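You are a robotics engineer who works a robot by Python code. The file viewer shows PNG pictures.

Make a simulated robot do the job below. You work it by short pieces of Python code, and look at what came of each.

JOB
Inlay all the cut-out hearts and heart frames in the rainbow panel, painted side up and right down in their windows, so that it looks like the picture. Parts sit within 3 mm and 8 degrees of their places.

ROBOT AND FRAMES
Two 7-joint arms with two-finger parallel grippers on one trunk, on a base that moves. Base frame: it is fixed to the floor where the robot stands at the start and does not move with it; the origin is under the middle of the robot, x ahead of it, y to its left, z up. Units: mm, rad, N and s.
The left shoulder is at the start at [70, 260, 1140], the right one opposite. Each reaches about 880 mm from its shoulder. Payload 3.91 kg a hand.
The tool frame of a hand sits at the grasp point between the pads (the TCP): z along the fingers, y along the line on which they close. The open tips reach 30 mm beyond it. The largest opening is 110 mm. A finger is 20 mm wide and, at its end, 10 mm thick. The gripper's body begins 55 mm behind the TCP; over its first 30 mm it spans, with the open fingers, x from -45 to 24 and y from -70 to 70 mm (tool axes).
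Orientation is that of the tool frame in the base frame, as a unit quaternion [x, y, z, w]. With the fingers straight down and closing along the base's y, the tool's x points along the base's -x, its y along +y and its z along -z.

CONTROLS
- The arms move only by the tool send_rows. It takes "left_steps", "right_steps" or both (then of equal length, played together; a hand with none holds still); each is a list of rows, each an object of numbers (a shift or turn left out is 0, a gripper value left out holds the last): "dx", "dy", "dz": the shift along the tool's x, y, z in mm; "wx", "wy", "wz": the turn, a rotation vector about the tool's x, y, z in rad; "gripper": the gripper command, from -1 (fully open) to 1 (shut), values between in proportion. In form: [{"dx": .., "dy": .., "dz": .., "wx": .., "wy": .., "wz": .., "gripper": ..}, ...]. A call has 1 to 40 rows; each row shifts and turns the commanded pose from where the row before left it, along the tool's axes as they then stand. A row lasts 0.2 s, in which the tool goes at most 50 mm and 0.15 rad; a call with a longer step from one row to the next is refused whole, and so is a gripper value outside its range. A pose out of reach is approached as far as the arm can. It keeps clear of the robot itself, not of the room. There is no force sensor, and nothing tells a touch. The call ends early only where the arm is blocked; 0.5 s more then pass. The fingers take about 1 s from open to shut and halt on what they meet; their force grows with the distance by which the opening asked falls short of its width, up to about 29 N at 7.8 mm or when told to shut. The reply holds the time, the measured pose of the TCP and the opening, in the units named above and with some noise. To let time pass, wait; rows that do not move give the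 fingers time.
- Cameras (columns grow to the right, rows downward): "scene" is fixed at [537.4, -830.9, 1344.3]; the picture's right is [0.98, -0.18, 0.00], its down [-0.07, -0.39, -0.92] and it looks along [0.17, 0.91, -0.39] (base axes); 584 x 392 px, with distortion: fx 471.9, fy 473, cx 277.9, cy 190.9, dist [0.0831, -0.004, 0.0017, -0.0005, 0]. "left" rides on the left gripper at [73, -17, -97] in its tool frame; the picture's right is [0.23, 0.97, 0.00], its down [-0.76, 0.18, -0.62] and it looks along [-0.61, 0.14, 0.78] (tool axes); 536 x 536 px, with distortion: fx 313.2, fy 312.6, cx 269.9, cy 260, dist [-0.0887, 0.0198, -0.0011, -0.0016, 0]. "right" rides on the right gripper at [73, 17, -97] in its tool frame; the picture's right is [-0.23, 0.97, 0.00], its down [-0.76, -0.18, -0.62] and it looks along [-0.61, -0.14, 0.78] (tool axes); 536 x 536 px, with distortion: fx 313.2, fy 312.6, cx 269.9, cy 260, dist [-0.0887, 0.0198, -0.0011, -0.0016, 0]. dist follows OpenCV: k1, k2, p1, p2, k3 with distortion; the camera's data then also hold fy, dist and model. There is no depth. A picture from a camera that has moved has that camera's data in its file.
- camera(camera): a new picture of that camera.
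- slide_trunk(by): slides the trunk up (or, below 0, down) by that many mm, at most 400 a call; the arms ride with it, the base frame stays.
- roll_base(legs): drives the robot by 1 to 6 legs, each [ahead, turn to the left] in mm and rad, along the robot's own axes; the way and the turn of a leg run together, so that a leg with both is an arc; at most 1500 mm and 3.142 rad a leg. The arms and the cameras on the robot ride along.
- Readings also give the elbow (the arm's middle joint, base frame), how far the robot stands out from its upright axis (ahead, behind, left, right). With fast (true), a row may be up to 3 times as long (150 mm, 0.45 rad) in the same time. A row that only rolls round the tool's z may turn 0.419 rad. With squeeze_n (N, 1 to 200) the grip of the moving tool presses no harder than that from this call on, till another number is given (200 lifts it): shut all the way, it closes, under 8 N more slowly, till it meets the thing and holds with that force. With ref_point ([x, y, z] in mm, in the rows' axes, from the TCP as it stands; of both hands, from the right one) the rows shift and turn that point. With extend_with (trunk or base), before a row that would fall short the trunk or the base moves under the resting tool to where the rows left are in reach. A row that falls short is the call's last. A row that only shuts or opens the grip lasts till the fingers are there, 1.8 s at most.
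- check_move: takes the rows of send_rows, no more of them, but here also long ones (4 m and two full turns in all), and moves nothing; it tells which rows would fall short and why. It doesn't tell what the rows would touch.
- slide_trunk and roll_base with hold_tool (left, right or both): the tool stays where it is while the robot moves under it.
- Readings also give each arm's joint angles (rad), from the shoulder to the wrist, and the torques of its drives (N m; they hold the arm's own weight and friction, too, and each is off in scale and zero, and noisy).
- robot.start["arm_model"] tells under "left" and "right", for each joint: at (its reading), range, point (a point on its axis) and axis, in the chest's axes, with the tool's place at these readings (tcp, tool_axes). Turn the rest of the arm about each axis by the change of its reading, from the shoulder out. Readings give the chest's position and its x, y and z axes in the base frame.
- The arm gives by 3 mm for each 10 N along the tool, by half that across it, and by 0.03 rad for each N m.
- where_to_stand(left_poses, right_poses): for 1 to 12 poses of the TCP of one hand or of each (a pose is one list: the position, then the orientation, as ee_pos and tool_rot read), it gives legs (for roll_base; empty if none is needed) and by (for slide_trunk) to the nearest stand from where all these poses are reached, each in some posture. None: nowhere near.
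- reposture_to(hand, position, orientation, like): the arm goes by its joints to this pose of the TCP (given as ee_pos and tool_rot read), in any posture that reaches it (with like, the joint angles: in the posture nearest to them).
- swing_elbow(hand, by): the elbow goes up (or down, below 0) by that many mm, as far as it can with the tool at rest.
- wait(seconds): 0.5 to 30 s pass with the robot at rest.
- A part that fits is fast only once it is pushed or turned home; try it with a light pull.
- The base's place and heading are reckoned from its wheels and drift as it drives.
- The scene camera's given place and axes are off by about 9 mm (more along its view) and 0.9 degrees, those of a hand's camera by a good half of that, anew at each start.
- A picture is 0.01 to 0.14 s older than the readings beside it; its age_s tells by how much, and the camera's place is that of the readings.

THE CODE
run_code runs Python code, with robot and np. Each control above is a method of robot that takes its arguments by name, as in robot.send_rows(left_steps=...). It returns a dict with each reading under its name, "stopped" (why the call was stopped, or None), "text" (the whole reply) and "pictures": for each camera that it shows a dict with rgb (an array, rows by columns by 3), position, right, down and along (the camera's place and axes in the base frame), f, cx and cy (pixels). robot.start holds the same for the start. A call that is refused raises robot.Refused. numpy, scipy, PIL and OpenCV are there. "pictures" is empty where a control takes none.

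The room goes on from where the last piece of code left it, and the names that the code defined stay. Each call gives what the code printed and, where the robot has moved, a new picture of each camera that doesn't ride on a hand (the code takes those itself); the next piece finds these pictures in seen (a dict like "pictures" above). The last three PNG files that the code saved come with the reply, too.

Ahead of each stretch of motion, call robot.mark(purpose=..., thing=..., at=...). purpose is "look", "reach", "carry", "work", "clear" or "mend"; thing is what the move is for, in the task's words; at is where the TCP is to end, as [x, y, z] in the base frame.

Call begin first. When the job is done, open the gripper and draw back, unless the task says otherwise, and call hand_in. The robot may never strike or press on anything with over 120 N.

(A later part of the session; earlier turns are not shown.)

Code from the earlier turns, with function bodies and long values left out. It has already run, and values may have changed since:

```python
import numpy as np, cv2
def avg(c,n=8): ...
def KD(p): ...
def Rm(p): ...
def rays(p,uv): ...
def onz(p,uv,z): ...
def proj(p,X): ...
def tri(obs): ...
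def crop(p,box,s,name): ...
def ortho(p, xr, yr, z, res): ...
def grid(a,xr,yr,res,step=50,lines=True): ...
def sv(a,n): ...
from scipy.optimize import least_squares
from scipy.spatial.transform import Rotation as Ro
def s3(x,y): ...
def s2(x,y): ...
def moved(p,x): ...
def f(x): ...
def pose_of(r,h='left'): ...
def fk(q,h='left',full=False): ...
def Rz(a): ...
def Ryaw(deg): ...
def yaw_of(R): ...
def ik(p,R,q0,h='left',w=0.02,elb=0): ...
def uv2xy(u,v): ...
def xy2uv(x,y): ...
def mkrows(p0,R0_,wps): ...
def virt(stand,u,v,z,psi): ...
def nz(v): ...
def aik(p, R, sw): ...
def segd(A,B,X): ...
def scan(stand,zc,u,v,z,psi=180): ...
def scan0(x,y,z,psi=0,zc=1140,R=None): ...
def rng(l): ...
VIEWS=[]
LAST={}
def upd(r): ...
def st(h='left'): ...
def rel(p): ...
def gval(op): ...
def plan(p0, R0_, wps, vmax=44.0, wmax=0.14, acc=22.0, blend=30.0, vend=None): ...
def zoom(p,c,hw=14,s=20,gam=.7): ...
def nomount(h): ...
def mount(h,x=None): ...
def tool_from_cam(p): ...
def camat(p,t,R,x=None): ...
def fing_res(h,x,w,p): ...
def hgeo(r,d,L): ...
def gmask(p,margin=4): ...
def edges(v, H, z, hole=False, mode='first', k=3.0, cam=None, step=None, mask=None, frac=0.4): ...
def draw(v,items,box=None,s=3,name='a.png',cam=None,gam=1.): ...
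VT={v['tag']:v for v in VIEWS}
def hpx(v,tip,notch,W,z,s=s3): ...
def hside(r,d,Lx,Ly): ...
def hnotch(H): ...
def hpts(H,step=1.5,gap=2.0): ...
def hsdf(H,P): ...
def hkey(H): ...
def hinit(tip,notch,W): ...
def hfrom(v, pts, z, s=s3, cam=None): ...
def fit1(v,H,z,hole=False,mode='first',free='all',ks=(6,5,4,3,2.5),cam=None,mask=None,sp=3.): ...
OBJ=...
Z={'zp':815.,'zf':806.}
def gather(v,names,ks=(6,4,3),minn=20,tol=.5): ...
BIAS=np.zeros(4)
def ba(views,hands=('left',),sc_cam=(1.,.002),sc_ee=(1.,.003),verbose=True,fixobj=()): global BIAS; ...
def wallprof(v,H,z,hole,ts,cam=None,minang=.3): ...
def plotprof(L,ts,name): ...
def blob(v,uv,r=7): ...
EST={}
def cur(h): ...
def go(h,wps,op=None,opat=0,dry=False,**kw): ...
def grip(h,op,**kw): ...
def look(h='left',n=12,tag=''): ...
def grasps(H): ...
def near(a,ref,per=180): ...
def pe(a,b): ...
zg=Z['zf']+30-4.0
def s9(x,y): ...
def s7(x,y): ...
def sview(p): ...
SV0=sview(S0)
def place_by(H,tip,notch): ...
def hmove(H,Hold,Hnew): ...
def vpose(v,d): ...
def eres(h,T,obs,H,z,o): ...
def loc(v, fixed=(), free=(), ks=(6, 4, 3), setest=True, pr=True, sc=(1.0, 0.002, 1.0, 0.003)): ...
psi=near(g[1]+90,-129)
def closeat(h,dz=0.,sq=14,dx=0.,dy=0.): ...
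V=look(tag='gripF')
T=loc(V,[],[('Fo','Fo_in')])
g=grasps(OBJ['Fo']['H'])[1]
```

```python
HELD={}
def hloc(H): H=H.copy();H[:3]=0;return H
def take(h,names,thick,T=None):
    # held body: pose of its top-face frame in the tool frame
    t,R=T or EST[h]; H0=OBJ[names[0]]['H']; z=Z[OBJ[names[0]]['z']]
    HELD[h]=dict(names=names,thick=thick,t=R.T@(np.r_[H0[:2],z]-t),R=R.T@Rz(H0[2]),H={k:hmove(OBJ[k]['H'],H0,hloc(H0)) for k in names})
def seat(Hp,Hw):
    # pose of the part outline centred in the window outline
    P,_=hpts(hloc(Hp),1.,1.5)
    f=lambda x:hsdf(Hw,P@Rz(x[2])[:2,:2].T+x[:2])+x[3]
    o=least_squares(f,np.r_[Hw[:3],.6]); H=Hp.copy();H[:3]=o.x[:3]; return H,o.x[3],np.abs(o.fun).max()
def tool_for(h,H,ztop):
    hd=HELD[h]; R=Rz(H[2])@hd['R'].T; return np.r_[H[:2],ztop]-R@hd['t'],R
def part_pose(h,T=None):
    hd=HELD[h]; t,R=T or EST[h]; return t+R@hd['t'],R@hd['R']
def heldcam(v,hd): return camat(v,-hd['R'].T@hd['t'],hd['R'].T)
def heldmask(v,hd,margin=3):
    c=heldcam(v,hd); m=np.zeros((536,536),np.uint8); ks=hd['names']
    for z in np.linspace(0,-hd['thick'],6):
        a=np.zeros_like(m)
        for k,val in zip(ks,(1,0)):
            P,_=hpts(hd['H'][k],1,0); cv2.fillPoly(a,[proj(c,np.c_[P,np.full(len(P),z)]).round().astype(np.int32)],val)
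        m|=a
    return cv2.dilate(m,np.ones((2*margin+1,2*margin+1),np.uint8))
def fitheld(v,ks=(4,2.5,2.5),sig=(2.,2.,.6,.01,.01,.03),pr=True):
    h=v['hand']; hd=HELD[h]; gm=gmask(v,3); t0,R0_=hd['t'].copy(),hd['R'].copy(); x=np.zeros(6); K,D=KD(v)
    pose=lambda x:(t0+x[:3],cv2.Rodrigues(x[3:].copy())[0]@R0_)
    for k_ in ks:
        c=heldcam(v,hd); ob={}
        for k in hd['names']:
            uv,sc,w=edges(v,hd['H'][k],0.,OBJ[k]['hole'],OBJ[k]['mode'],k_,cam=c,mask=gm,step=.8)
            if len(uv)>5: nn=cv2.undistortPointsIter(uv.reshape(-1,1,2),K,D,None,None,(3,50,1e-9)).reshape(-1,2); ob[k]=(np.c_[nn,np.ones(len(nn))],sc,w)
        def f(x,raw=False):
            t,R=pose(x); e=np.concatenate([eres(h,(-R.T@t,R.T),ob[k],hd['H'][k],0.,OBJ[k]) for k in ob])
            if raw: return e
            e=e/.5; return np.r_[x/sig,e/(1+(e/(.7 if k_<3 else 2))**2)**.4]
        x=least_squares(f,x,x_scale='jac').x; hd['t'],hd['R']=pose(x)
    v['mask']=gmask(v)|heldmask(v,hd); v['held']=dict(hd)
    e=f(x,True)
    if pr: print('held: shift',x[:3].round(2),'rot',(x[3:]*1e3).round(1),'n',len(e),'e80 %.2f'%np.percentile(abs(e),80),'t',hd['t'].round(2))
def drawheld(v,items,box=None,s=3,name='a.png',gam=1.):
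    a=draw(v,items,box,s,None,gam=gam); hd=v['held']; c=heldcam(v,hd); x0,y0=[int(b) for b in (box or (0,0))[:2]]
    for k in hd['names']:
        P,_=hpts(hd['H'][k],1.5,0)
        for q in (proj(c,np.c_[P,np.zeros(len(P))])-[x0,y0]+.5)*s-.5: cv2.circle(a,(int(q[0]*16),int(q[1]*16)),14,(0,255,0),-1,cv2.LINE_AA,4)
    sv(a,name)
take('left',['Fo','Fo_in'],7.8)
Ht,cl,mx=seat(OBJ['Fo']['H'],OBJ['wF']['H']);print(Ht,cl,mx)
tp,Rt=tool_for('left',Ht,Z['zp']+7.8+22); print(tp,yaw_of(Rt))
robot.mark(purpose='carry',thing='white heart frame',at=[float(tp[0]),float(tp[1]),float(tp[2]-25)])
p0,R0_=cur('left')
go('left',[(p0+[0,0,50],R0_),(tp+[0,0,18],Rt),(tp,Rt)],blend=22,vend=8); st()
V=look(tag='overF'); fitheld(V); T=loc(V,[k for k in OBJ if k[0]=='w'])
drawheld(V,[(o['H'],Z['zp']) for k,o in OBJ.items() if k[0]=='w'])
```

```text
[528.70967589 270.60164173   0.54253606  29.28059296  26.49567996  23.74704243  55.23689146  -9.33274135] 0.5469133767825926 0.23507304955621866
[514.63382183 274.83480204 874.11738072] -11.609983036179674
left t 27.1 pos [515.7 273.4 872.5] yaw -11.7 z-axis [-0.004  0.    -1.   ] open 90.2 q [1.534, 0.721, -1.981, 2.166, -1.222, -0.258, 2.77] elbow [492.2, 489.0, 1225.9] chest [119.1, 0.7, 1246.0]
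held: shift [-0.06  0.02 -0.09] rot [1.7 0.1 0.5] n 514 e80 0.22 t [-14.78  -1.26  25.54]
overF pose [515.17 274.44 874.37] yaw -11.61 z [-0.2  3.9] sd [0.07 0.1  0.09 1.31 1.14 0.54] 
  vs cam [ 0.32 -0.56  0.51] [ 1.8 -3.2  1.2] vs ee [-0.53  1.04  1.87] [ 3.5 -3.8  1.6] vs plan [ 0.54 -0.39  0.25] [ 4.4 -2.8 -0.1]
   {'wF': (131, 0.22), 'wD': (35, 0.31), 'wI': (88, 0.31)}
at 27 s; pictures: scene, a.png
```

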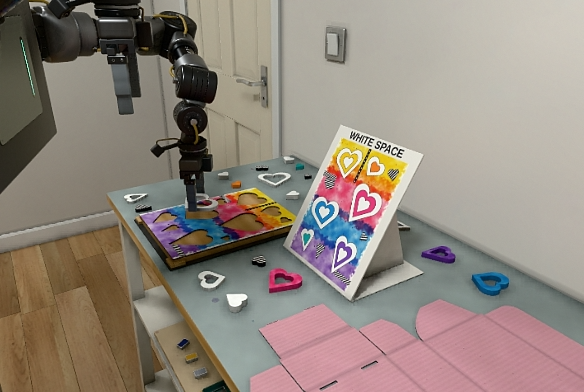

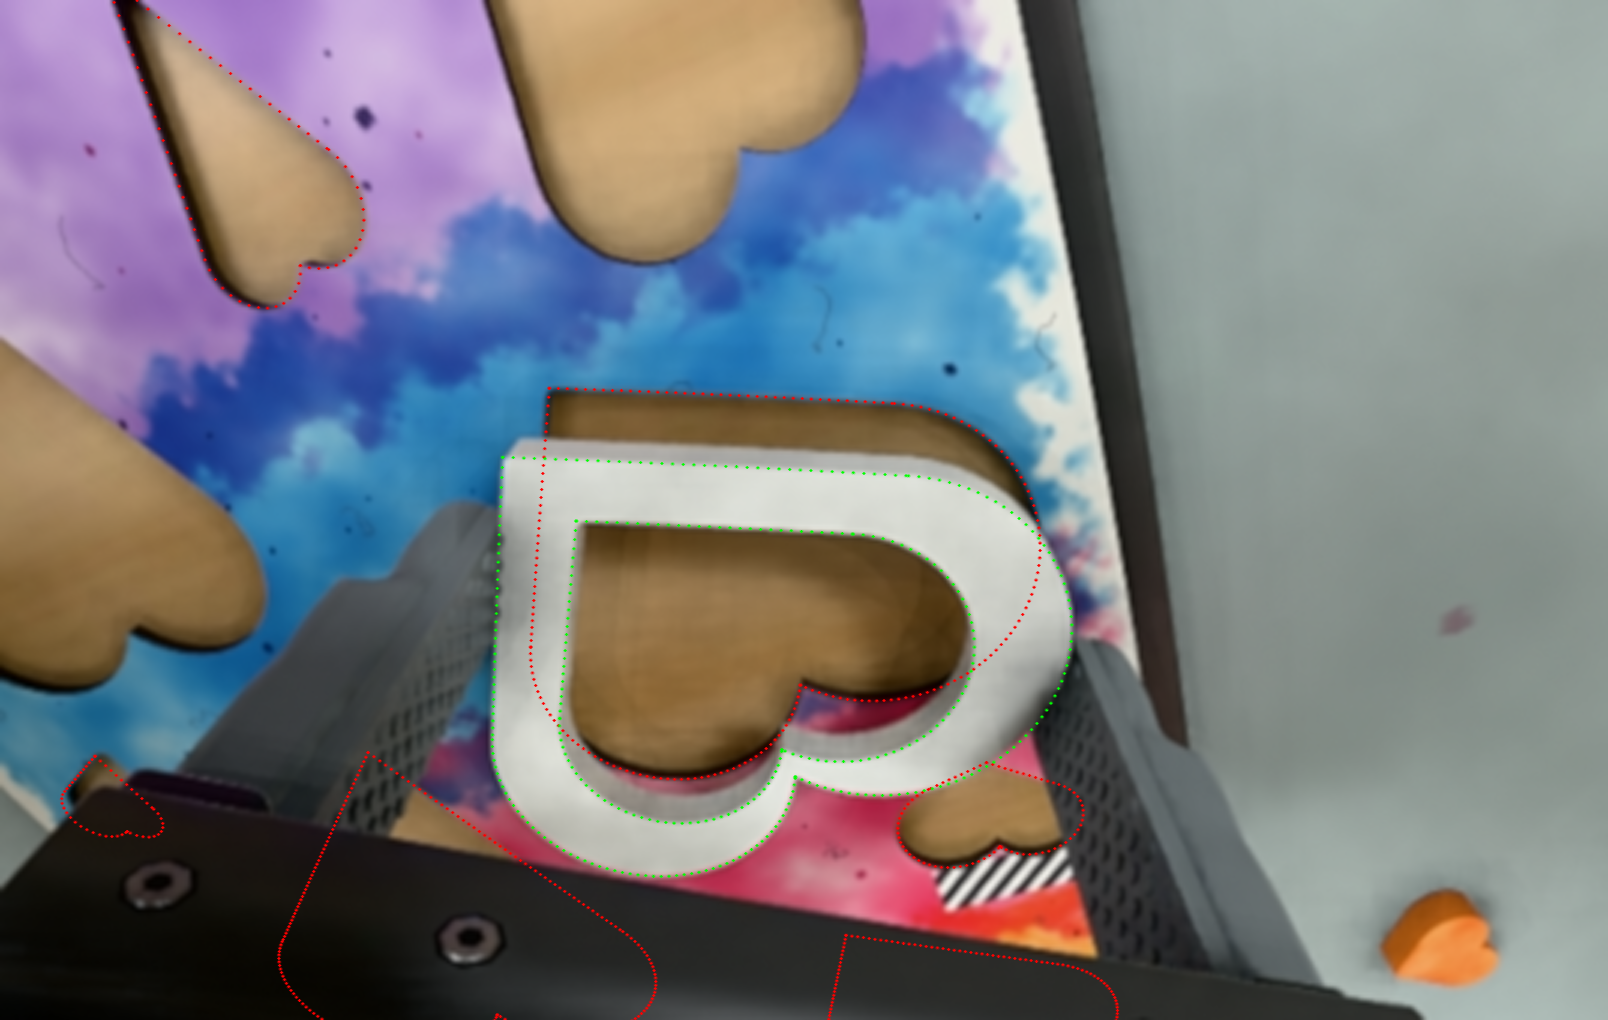

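```python
NARCH=[1]
def archive(names):
    for k in names:
        k2=f'{k}@{NARCH[0]}'; OBJ[k2]=dict(OBJ[k],H=OBJ[k]['H'].copy())
        for v in VIEWS:
            if k in v['obs']: v['obs'][k2]=v['obs'].pop(k)
    NARCH[0]+=1
VT['gripF']['obs']={}; VT['atF']['obs']={}; archive(['Fo','Fo_in'])
def hfromw(a):
    W=max(np.linalg.norm(p-q) for p in a[2:] for q in a[2:]); H0=hinit(a[0],a[1],W)
    return least_squares(lambda H:np.r_[(hkey(H)[:2]-a[:2]).ravel(),hsdf(H,a[2:]),(H-H0)[3:]*.05],H0).x
zp=Z['zp']
a=np.r_[onz(SV0['cam'],s7(372,546),zp),onz(V['cam'],[s3(*p) for p in[(740,148),(866,40),(800,147),(640,265),(545,200),(490,10),(735,190)]],zp)][:,:2]
OBJ['wH']=dict(H=fit1(V,hfromw(a),zp,True,'win',ks=(5,4,3,2.5))[0],z='zp',hole=True,mode='win')
a=np.r_[onz(SV0['cam'],s7(483,692),zp),onz(V['cam'],[s3(*p) for p in[(133,635),(267,595),(215,652),(60,692),(5,340),(200,490)]],zp),onz(VT['start']['cam'],[s3(3,265),s3(80,320)],zp)][:,:2]
OBJ['wJ']=dict(H=fit1(VT['start'],hfromw(a),zp,True,'win',ks=(3,2.5),sp=1.5)[0],z='zp',hole=True,mode='win')
WINS=[k for k in OBJ if k[0]=='w']
def bav(): return [v for v in VIEWS if v['obs']]
for rep in range(2):
    for t in ['start','rolled','trunk','mid','hovF2','atF2','overF']: gather(VT[t],WINS,ks=(4,3),minn=14)
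    ba(bav(),verbose=rep==1)
for k in WINS+['Fo0','Fo_in0','Fo@1','Fo_in@1','Eo']: print(k,OBJ[k]['H'].round(2),[v['tag'] for v in VIEWS if k in v['obs']])
drawheld(V,[(OBJ[k]['H'],Z['zp']) for k in WINS])
```

```text
cost 288.9 bias [ 0.28  0.33 -0.02 -0.36]
left [ 0.8939  3.386  -7.5957  0.0028 -0.0012 -0.0089  9.6749] sd [0.1751 0.201  0.1859 0.0008 0.0009 0.0013 0.0771]
{'zf': (np.float64(805.77), np.float64(0.62)), 'zp': (np.float64(817.39), np.float64(0.56))}
start vs cam [ 0.  -0.5 -0.5 -0.4  2.1  0.6] vs ee [-2.6 -0.9 -0.1 -1.   1.4  1. ] 11
rolled vs cam [-0.9 -1.3 -0.6 -1.7  0.7 -0. ] vs ee [-1.3 -0.8  0.3 -1.5  1.3  2. ] 10
trunk vs cam [-0.1 -0.6  0.6 -1.   1.7 -1.3] vs ee [-0.3 -0.1 -0.9  0.9  0.   2.2] 11
look1 vs cam [ 0.2 -0.5 -0.8  0.3  0.8 -0.1] vs ee [-1.8  0.1 -0.9  0.1 -1.9  0.1] 7
mid vs cam [ 0.4  0.7  0.  -1.2  0.9 -1.6] vs ee [ 1.1  2.2 -0.9 -1.1 -2.7 -1.2] 9
hovF vs cam [ 2.  -0.5  0.5 -0.1 -0.3  1.3] vs ee [-0.1  1.4  0.4  0.8 -2.1 -2.5] 4
hovF2 vs cam [ 1.5 -0.3 -0.3  0.3 -0.7  0.9] vs ee [ 0.6  0.2  1.  -3.  -0.7  0.8] 4
atF2 vs cam [ 1.4 -0.5  0.5 -0.7  0.2 -0.6] vs ee [ 0.8  1.3  0.9 -1.4  0.1  1.4] 3
overF vs cam [ 0.  -0.9 -0.4 -0.5 -1.1  0.3] vs ee [-0.8  0.7  1.   1.2 -1.7  0.7] 5
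wB [707.05 237.15   0.1   18.2   15.8   14.11  35.15   7.43] ['rolled', 'trunk', 'look1', 'mid']
wC [730.26 185.39   0.77   9.41   7.71   6.95  22.31  -1.18] ['rolled', 'trunk', 'look1']
wF [528.42 270.13   0.55  29.81  27.01  23.91  55.95  -9.31] ['start', 'rolled', 'trunk', 'mid', 'hovF2', 'atF2', 'overF']
wA [664.67 325.29   0.62  26.29  22.92  20.61  59.14  -0.54] ['start', 'rolled', 'trunk', 'look1', 'mid', 'hovF']
wD [578.29 321.83   0.15  10.75  12.61   9.49  17.51  -1.68] ['start', 'rolled', 'trunk', 'mid', 'hovF2', 'overF']
wI [461.73 193.9    0.57   8.8    7.69   6.64  35.61   4.39] ['start', 'overF']
wG [580.6  119.08  -0.11   5.76   7.15   5.02  16.89   0.75] ['start', 'trunk']
wE [638.73 191.51   0.14  26.25  29.53  23.33  76.17   2.11] ['start', 'rolled', 'trunk', 'look1', 'mid', 'hovF']
wH [443.9  259.69   0.63  13.6   15.23  12.    50.64  -5.92] ['start', 'overF']
wJ [522.55 136.42   0.22  19.69  22.77  17.86  76.59  -6.6 ] ['start', 'overF']
Fo0 [509.51 433.78  -1.48  29.37  26.57  23.82  55.4   -9.35] ['start', 'rolled', 'trunk', 'mid', 'hovF']
Fo_in0 [509.71 436.71  -1.48  21.13  19.09  16.69  39.64  -6.39] ['start', 'rolled', 'trunk', 'mid', 'hovF']
Fo@1 [425.23 389.4   -1.63  29.43  26.62  23.97  55.59  -9.32] ['hovF2', 'atF2']
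Fo_in@1 [425.92 392.37  -1.63  21.24  19.25  16.7   39.62  -6.57] ['hovF2', 'atF2']
Eo [749.43 507.51   1.51  25.75  29.05  23.33  75.29   1.73] ['start', 'rolled', 'trunk', 'look1', 'mid']
at 27 s; pictures: a.png
```

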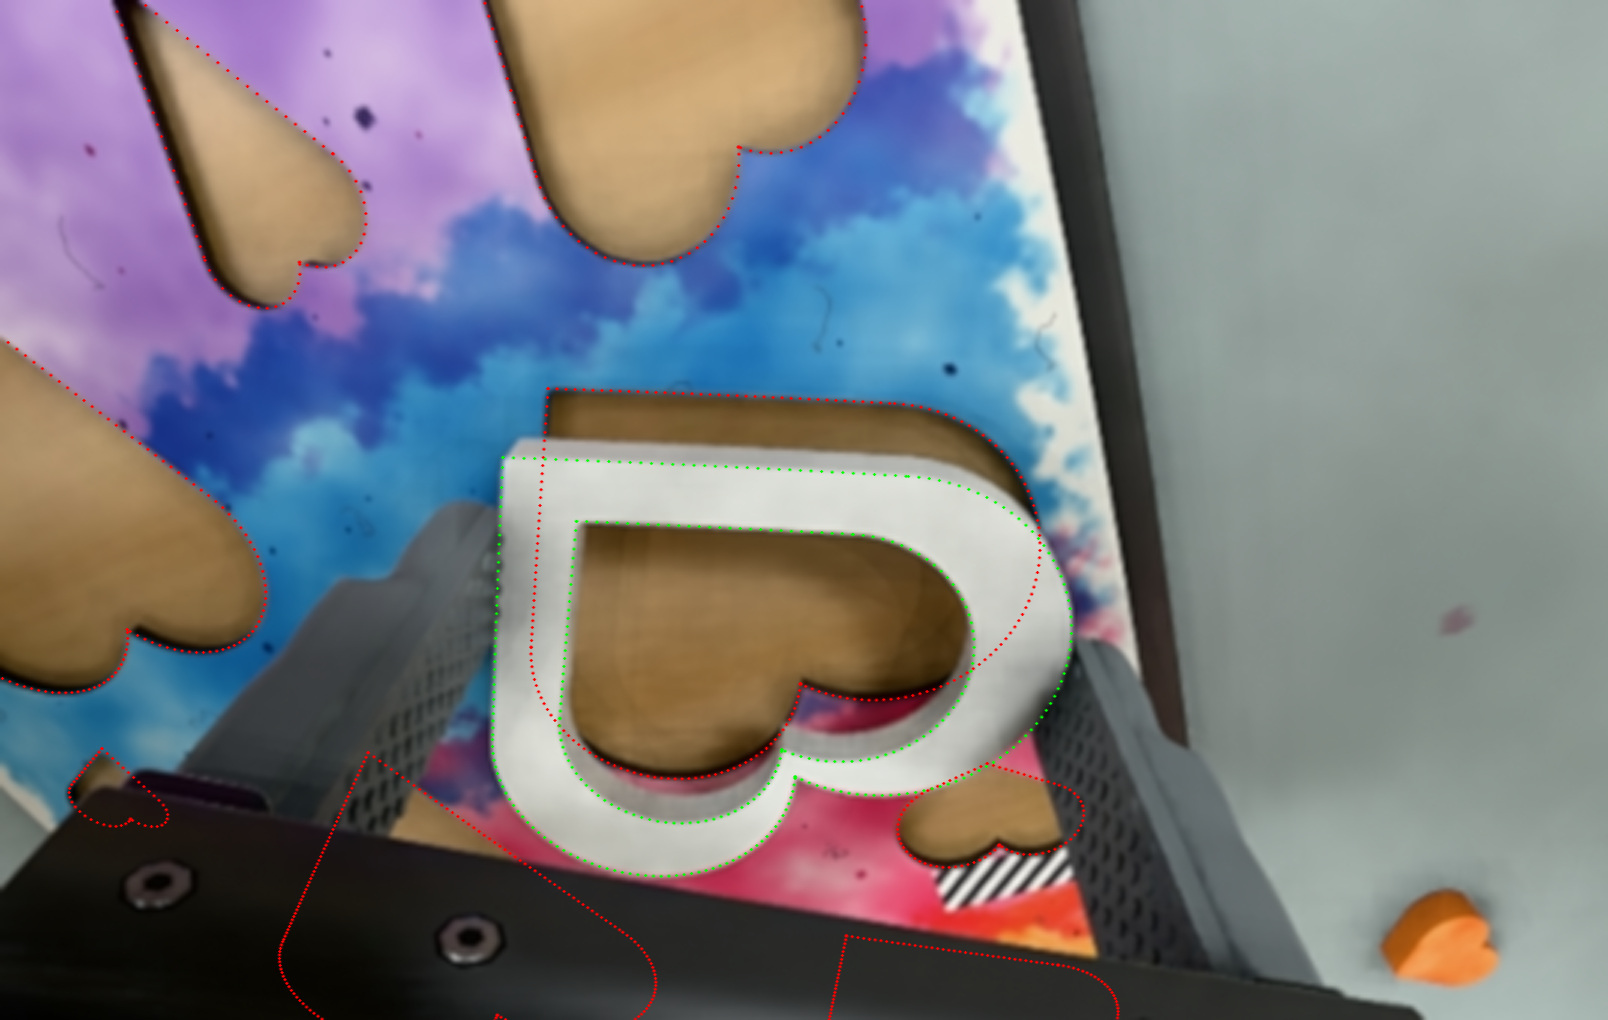

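```python
def setshape(k,H,h=None):
    OBJ[k]['H'][3:]=H[3:]
    if h: HELD[h]['H'][k][3:]=H[3:]
for k in('Fo','Fo_in'): setshape(k,(OBJ[k+'0']['H']+OBJ[k+'@1']['H'])/2,'left')
HELD['left']['H']['Fo_in'][:3]=hmove(OBJ['Fo_in@1']['H'],OBJ['Fo@1']['H'],hloc(OBJ['Fo@1']['H']))[:3]
fitheld(V); EST['left']=V['cam']['T']
ts=np.arange(-3,12,.1); V2=dict(V,mask=gmask(V))
r=wallprof(V2,HELD['left']['H']['Fo_in'],0,True,ts,cam=heldcam(V,HELD['left']),minang=.5); r2=wallprof(V2,HELD['left']['H']['Fo'],0,False,ts,cam=heldcam(V,HELD['left']),minang=.3)
for rr in(r,r2):
    g_=np.linalg.norm(np.gradient(rr[0],axis=0),axis=1); print('edges at',[round(ts[i],1) for i in range(1,len(ts)-1) if g_[i]>g_[i-1] and g_[i]>g_[i+1] and g_[i]>.5*g_[60:].max()])
def err(h,Hw,zw):
    # offset of the held part's underside from its seat: xy, yaw, height over zw, tilt
    hd=HELD[h]; Ht,cl,mx=seat(hd['H'][hd['names'][0]],Hw); t,R=part_pose(h); b=t-R[:,2]*hd['thick']
    P,_=hpts(hd['H'][hd['names'][0]],1,1); W=b+np.c_[P,np.zeros(len(P))]@R.T
    print('err xy',(b[:2]-Ht[:2]).round(2),'yaw %.2f'%np.degrees((np.arctan2(R[1,0],R[0,0])-Ht[2]+np.pi)%(2*np.pi)-np.pi),'h %.2f (%.2f..%.2f)'%(b[2]-zw,W[:,2].min()-zw,W[:,2].max()-zw),'gap min %.2f (play %.2f, misfit %.2f)'%(-hsdf(Hw,W).max(),cl,mx))
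    return Ht
Ht=err('left',OBJ['wF']['H'],Z['zp'])
```

```text
held: shift [-0.36  0.06  0.48] rot [-0.4 -0.6 -1.5] n 514 e80 0.21 t [-15.13  -1.2   26.03]
edges at [np.float64(0.2), np.float64(8.4)]
edges at [np.float64(0.4), np.float64(8.4)]
err xy [ 0.99 -0.2 ] yaw -0.20 h 22.19 (22.12..22.23) gap min -0.67 (play 0.41, misfit 0.08)
at 27 s; pictures: none, as the robot has not moved
```

```python
HELD['left']['thick']=8.
tp,Rt=tool_for('left',Ht,Z['zp']+8+3.5)
go('left',[(tp,Rt)],vmax=15,acc=8,vend=3); st()
V=look(tag='lowF'); fitheld(V); T=loc(V,WINS,ks=(4,3)); Ht=err('left',OBJ['wF']['H'],Z['zp'])
drawheld(V,[(OBJ[k]['H'],Z['zp']) for k in WINS])
```

```text
left t 28.2 pos [514.2 274.3 854.8] yaw -11.3 z-axis [-0.002  0.002 -1.   ] open 90.2 q [1.489, 0.717, -1.988, 2.133, -1.197, -0.295, 2.744] elbow [488.9, 488.3, 1211.1] chest [119.1, 0.6, 1246.0]
held: shift [-0.03 -0.02  0.08] rot [-0.2 -0.9  0.5] n 525 e80 0.17 t [-15.17  -1.22  26.11]
lowF pose [514.26 274.41 854.88] yaw -11.22 z [-2.3  0.5] sd [0.04 0.04 0.07 0.69 0.86 0.33] 
  vs cam [ 0.24 -0.86  0.54] [ 0.  -1.2 -0.5] vs ee [0.06 0.11 0.08] [-1.7  0.5  0.5] vs plan [ 0.34  0.1  -0.09] [-0.3 -1.   4.3]
   {'wF': (56, 0.12), 'wD': (37, 0.22), 'wI': (96, 0.13), 'wH': (91, 0.18), 'wJ': (57, 0.17)}
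err xy [0.43 0.13] yaw 0.22 h 3.34 (3.26..3.43) gap min -0.11 (play 0.41, misfit 0.08)
at 28 s; pictures: scene, a.png
```

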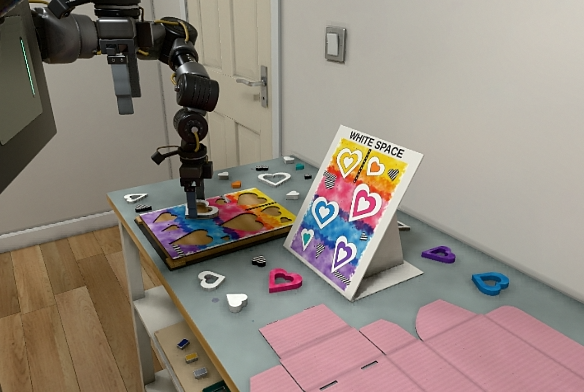

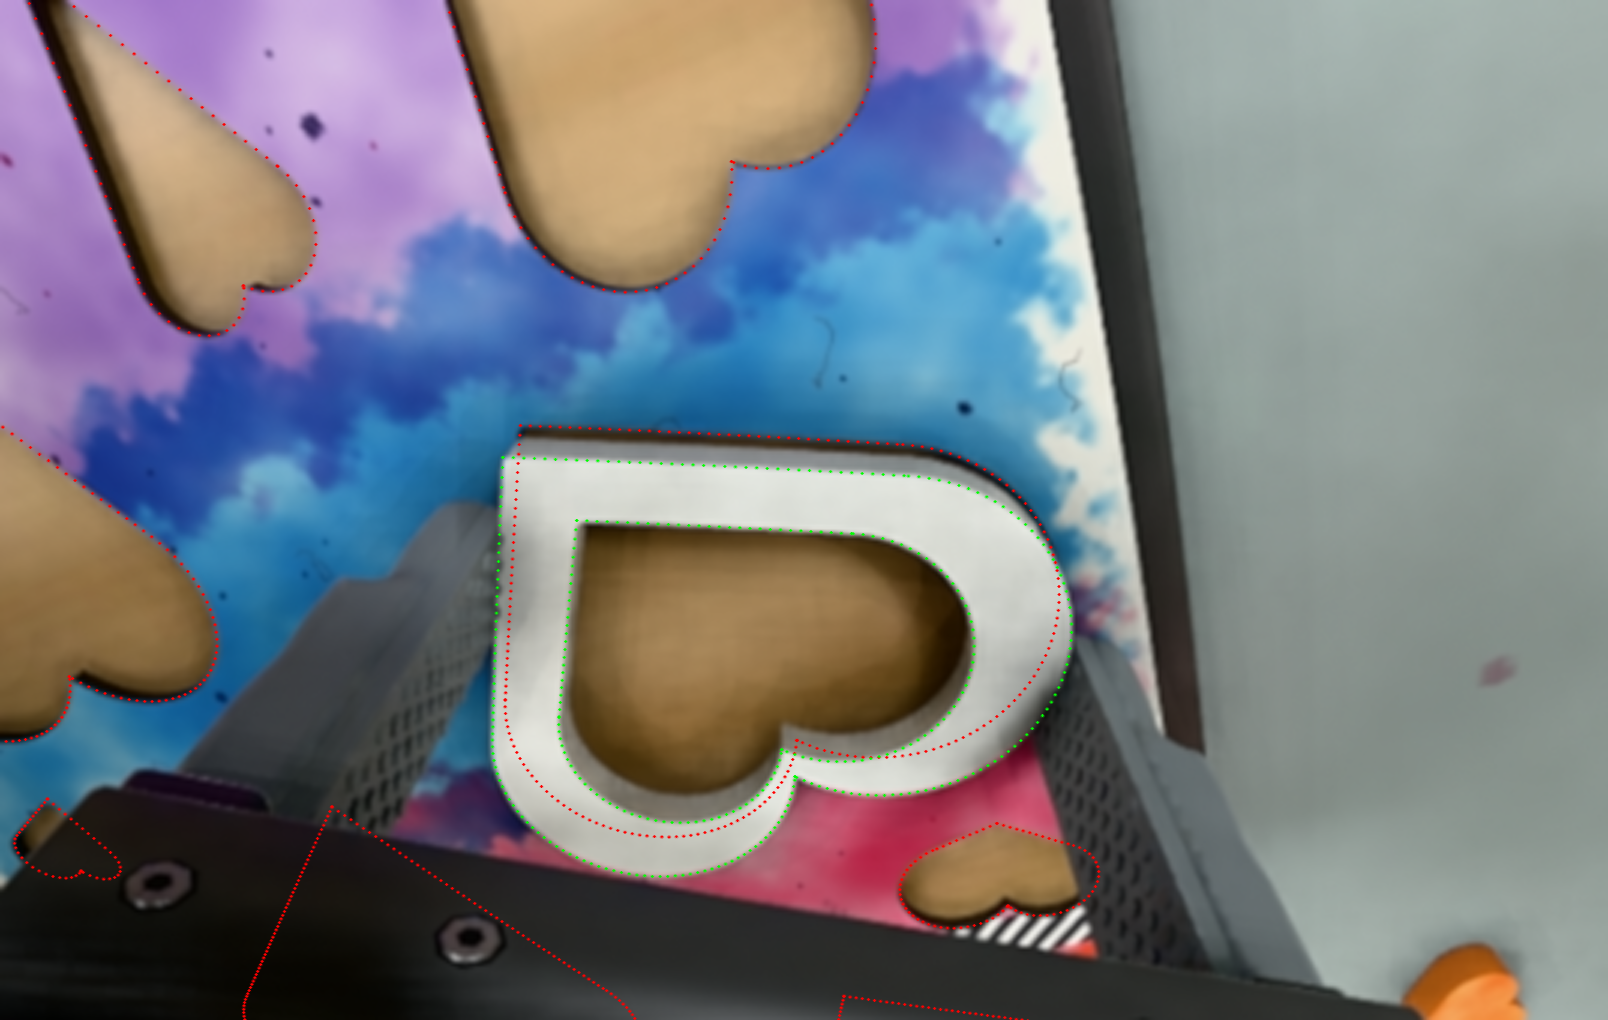

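```python
def lower_in(h,Ht,zw,depth,pre=1.0):
    th=HELD[h]['thick']; p1,R1=tool_for(h,Ht,zw+th+pre); p2,R2=tool_for(h,Ht,zw+th-depth); p0,R0_=cur(h)
    n=max(2,int(np.ceil((depth+pre)/2.2)))
    wps=[(p1,R1)]+[(p1+(p2-p1)*(i+1)/n,R2) for i in range(n)]
    upd(robot.send_rows(**{h+'_steps':mkrows(p0,R0_,wps)})); EST[h]=(p2,R2)
lower_in('left',Ht,Z['zp'],2.7); st()
V=look(tag='inF'); fitheld(V); T=loc(V,WINS,ks=(4,3)); Ht=err('left',OBJ['wF']['H'],Z['zp'])
drawheld(V,[(OBJ[k]['H'],Z['zp']) for k in WINS]); _=draw(V,[],box=(140,120,380,310),s=6,name='b.png')
```

```text
left t 29.1 pos [514.6 273.8 851.1] yaw -11.7 z-axis [-0.002 -0.004 -1.   ] open 90.4 q [1.475, 0.719, -1.988, 2.122, -1.187, -0.302, 2.719] elbow [489.0, 488.9, 1205.9] chest [117.9, -0.5, 1246.6]
held: shift [-0.02  0.08 -0.35] rot [ 7.  -0.6 -0.9] n 523 e80 0.16 t [-15.18  -1.14  25.76]
inF pose [513.45 273.99 850.17] yaw -11.76 z [-2.4 -3.9] sd [0.04 0.05 0.08 0.73 0.88 0.38] 
  vs cam [-0.37 -0.74  0.38] [-0.9 -0.4 -0.4] vs ee [-1.15  0.19 -0.93] [-0.2 -0.  -0.9] vs plan [-0.47 -0.34  1.31] [-4.8 -1.8 -5.5]
   {'wD': (25, 0.15), 'wI': (101, 0.15), 'wH': (93, 0.17), 'wJ': (51, 0.18)}
err xy [-0.4  -0.56] yaw -0.26 h -1.00 (-1.60..-0.43) gap min -0.26 (play 0.41, misfit 0.08)
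at 29 s; pictures: scene, a.png, b.png
```

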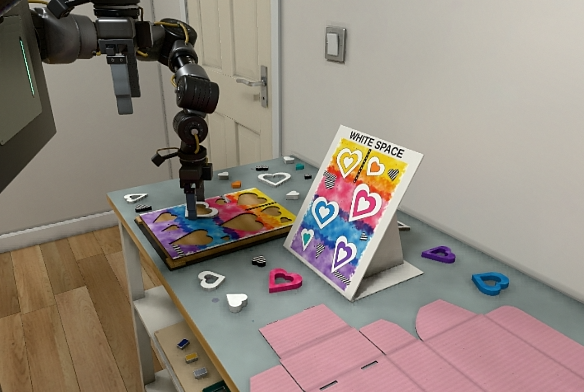

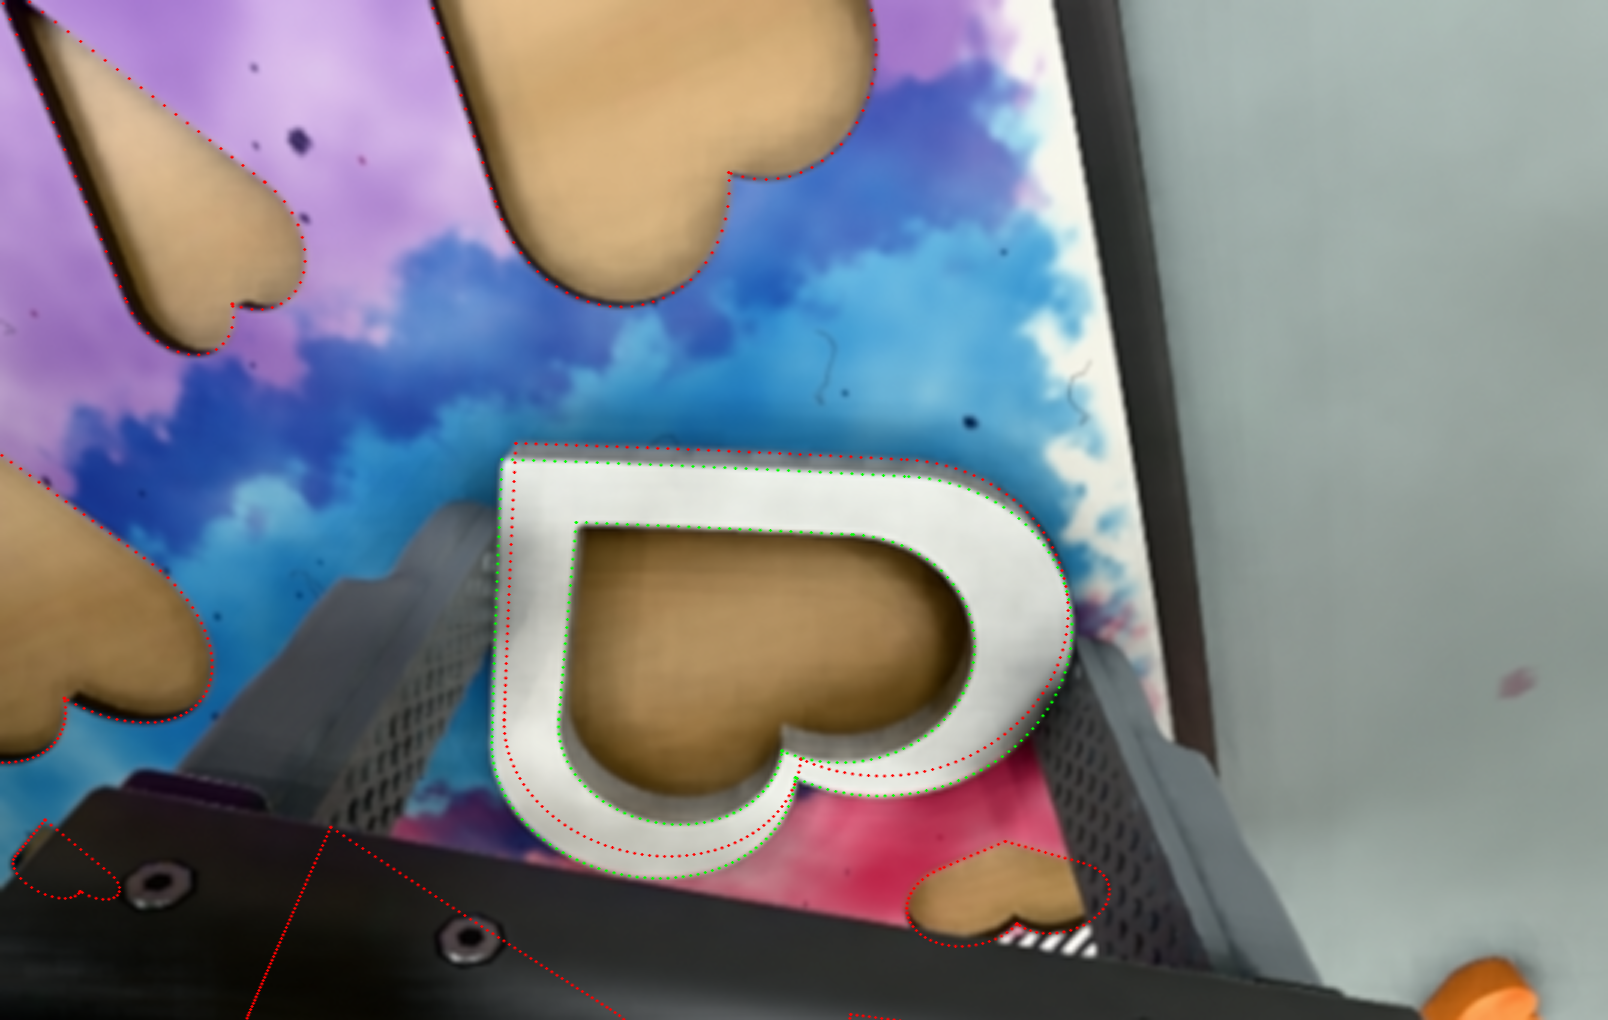

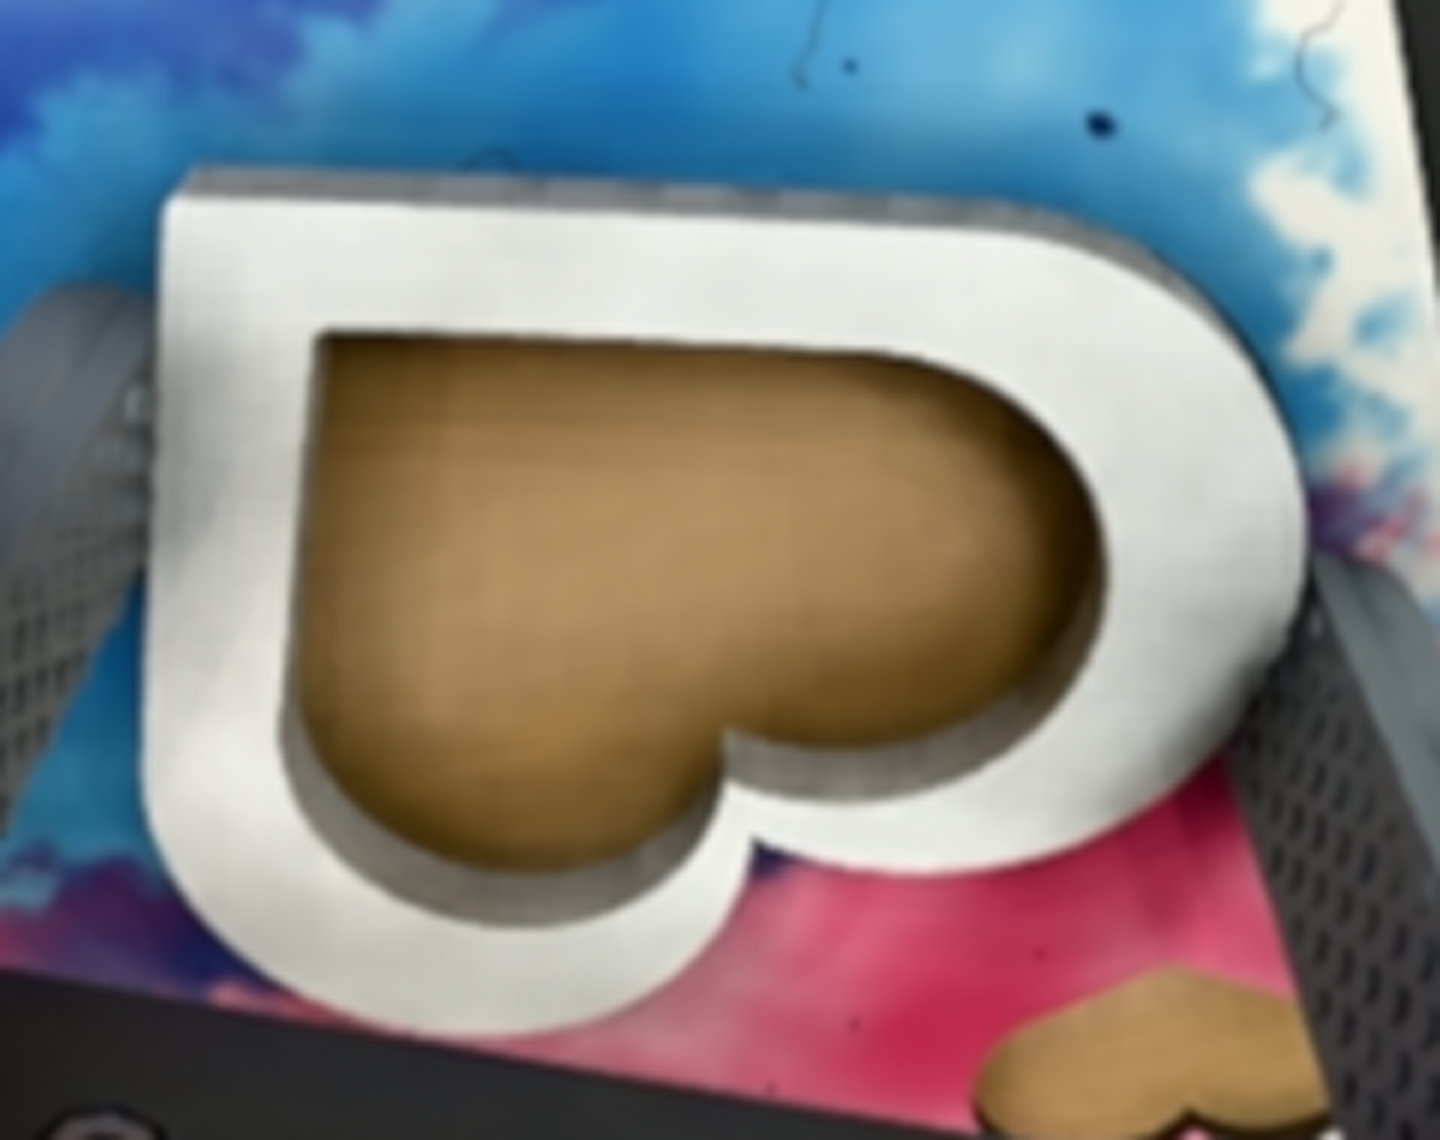

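```python
def shift(h,dw,dyaw=0.,n=1):
    p,R=cur(h); wps=[(p+np.array(dw)*(i+1)/n,Rz(np.radians(dyaw)*(i+1)/n)@R) for i in range(n)]
    upd(robot.send_rows(**{h+'_steps':mkrows(p,R,wps)})); EST[h]=wps[-1]
shift('left',[.6,1.0,0],.15,2); st()
V=look(tag='inF2'); fitheld(V); T=loc(V,WINS,ks=(4,3)); Ht=err('left',OBJ['wF']['H'],Z['zp'])
```

```text
left t 29.8 pos [515.  274.9 850.2] yaw -11.7 z-axis [-0.002  0.002 -1.   ] open 90.5 q [1.477, 0.719, -1.99, 2.121, -1.189, -0.305, 2.719] elbow [489.0, 488.9, 1205.9] chest [118.1, -0.6, 1246.5]
held: shift [ 0.   -0.06 -0.12] rot [ 2.4 -0.2  0. ] n 522 e80 0.17 t [-15.18  -1.2   25.64]
inF2 pose [513.98 274.96 849.74] yaw -11.78 z [-1.6 -0.2] sd [0.04 0.05 0.08 0.73 0.9  0.37] 
  vs cam [ 0.53  0.48 -0.89] [ 2.2 -0.7 -0.6] vs ee [-1.02  0.06 -0.46] [-2.4 -0.2 -1.3] vs plan [-0.06 -0.04 -0.43] [ 3.7 -0.8 -3.1]
   {'wD': (26, 0.13), 'wI': (96, 0.14), 'wH': (91, 0.18), 'wJ': (50, 0.17)}
err xy [0.14 0.44] yaw -0.29 h -1.31 (-1.85..-0.80) gap min -0.16 (play 0.41, misfit 0.08)
at 30 s; pictures: scene
```

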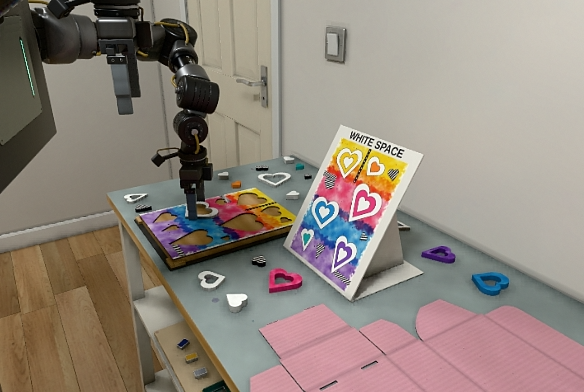

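```python
print(LAST['left_joint torques'])
shift('left',[-.1,-.35,-1.4],.2,1); st(); print(LAST['left_joint torques'])
V=look(tag='inF3'); fitheld(V); T=loc(V,WINS,ks=(4,3)); Ht=err('left',OBJ['wF']['H'],Z['zp'])
_=draw(V,[],box=(140,120,380,310),s=6,name='b.png')
```

```text
[15.87, 0.77, 5.58, 1.77, -0.55, -0.05, 0.47]
left t 30.1 pos [515.  274.8 850.2] yaw -11.5 z-axis [-0.002  0.    -1.   ] open 90.5 q [1.475, 0.719, -1.99, 2.122, -1.189, -0.307, 2.724] elbow [489.0, 488.9, 1205.9] chest [118.1, -0.6, 1246.6]
[14.63, 1.52, 6.23, 2.31, 0.45, 0.28, 0.32]
held: shift [-0. -0. -0.] rot [ 0.1  0.1 -0. ] n 523 e80 0.16 t [-15.18  -1.21  25.63]
inF3 pose [514.01 274.85 849.73] yaw -11.53 z [-0.2  0.4] sd [0.04 0.05 0.08 0.72 0.89 0.37] 
  vs cam [1.23 0.12 0.5 ] [ 0.3 -0.8 -0.3] vs ee [-0.99  0.05 -0.47] [ 0.2 -1.8 -0.8] vs plan [0.12 0.25 1.39] [ 0.7 -1.4  1. ]
   {'wD': (26, 0.11), 'wI': (95, 0.15), 'wH': (91, 0.17), 'wJ': (51, 0.17)}
err xy [0.23 0.42] yaw -0.03 h -1.30 (-1.84..-0.79) gap min -0.10 (play 0.41, misfit 0.08)
at 30 s; pictures: scene, b.png
```

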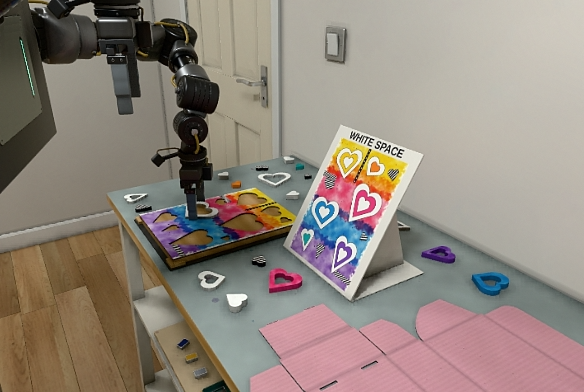

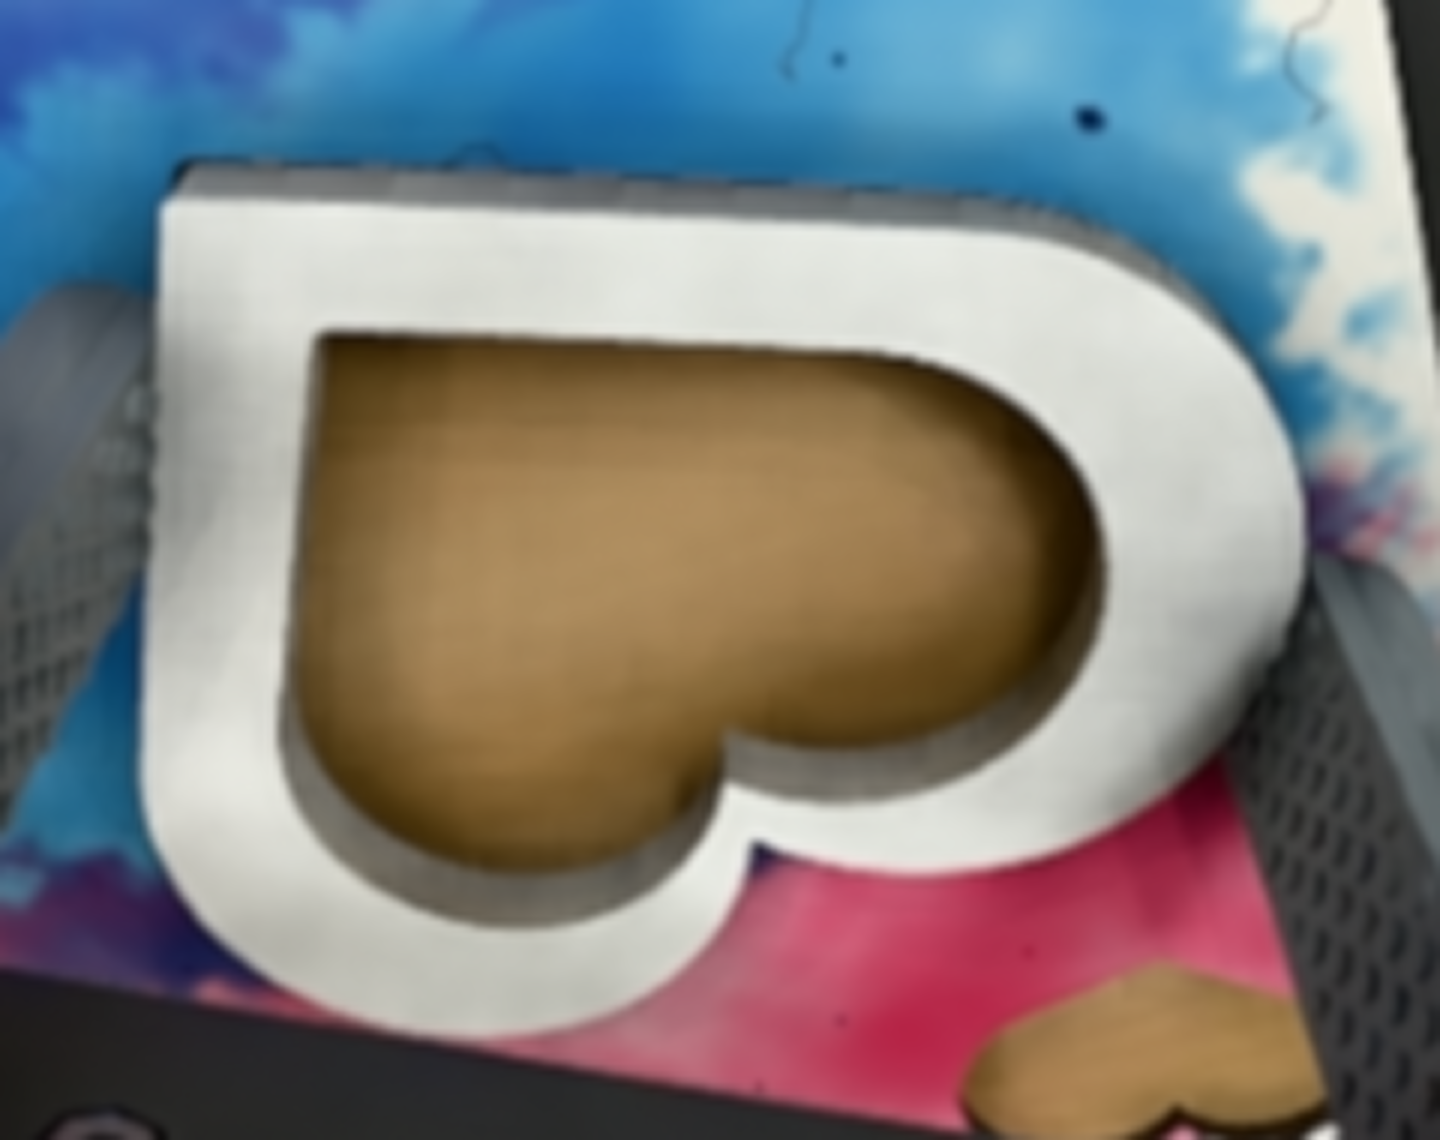

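```python
def pshift(va,vb,box):
    x0,y0,x1,y1=box; f=lambda v:cv2.GaussianBlur(v['rgb'].mean(2).astype(np.float32),(0,0),.7)-cv2.GaussianBlur(v['rgb'].mean(2).astype(np.float32),(0,0),3)
    a=f(va)[y0:y1,x0:x1]; W=np.array([[1,0,x0],[0,1,y0]],np.float32)
    cc,W=cv2.findTransformECC(a,f(vb),W,cv2.MOTION_TRANSLATION,(3,100,1e-6),None,1); return (W[:,2]-[x0,y0]).round(2),round(cc,2)
for t in('overF','inF','inF2','inF3'):
    print(t,'left pad',pshift(VT['lowF'],VT[t],(125,215,142,245)),'right pad',pshift(VT['lowF'],VT[t],(362,255,382,290)),'screw',pshift(VT['lowF'],VT[t],(143,300,172,325)))
for t in('overF','lowF','inF','inF2','inF3'):
    v=VT[t];hd=v['held'];P=np.array([[20,-45,0],[-30,-45,0],[0,45,0],[-55,-15,0]],float); n=hd['R'][:,2]
    print(t,[(round(float(hd['t'][2]-((p[:2]-hd['t'][:2])@n[:2])/n[2]),2)) for p in P])
sv(np.hstack([draw(VT[t],[],box=(125,135,205,225),s=7,name=None,gam=.7) for t in('lowF','inF','inF3')]),'a.png')
Sx=avg('scene',16); crop(Sx,(165,180,245,235),18,'b.png')
```

```text
overF left pad (array([-0.01,  0.03]), 0.99) right pad (array([ 0.  , -0.01]), 0.98) screw (array([-0.02,  0.  ]), 1.0)
inF left pad (array([-0.16,  0.14]), 0.93) right pad (array([0.1, 0.1]), 0.98) screw (array([-0.03,  0.01]), 1.0)
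inF2 left pad (array([ 0.01, -0.  ]), 0.99) right pad (array([ 0.03, -0.  ]), 0.99) screw (array([-0.03,  0.02]), 1.0)
inF3 left pad (array([ 0.03, -0.01]), 0.98) right pad (array([ 0.01, -0.01]), 0.99) screw (array([-0.03,  0.03]), 1.0)
overF [26.14, 25.97, 26.09, 25.89]
lowF [26.26, 26.04, 26.17, 25.94]
inF [25.62, 25.38, 26.15, 25.47]
inF2 [25.4, 25.15, 26.15, 25.3]
inF3 [25.39, 25.15, 26.15, 25.31]
at 30 s; pictures: a.png, b.png
```

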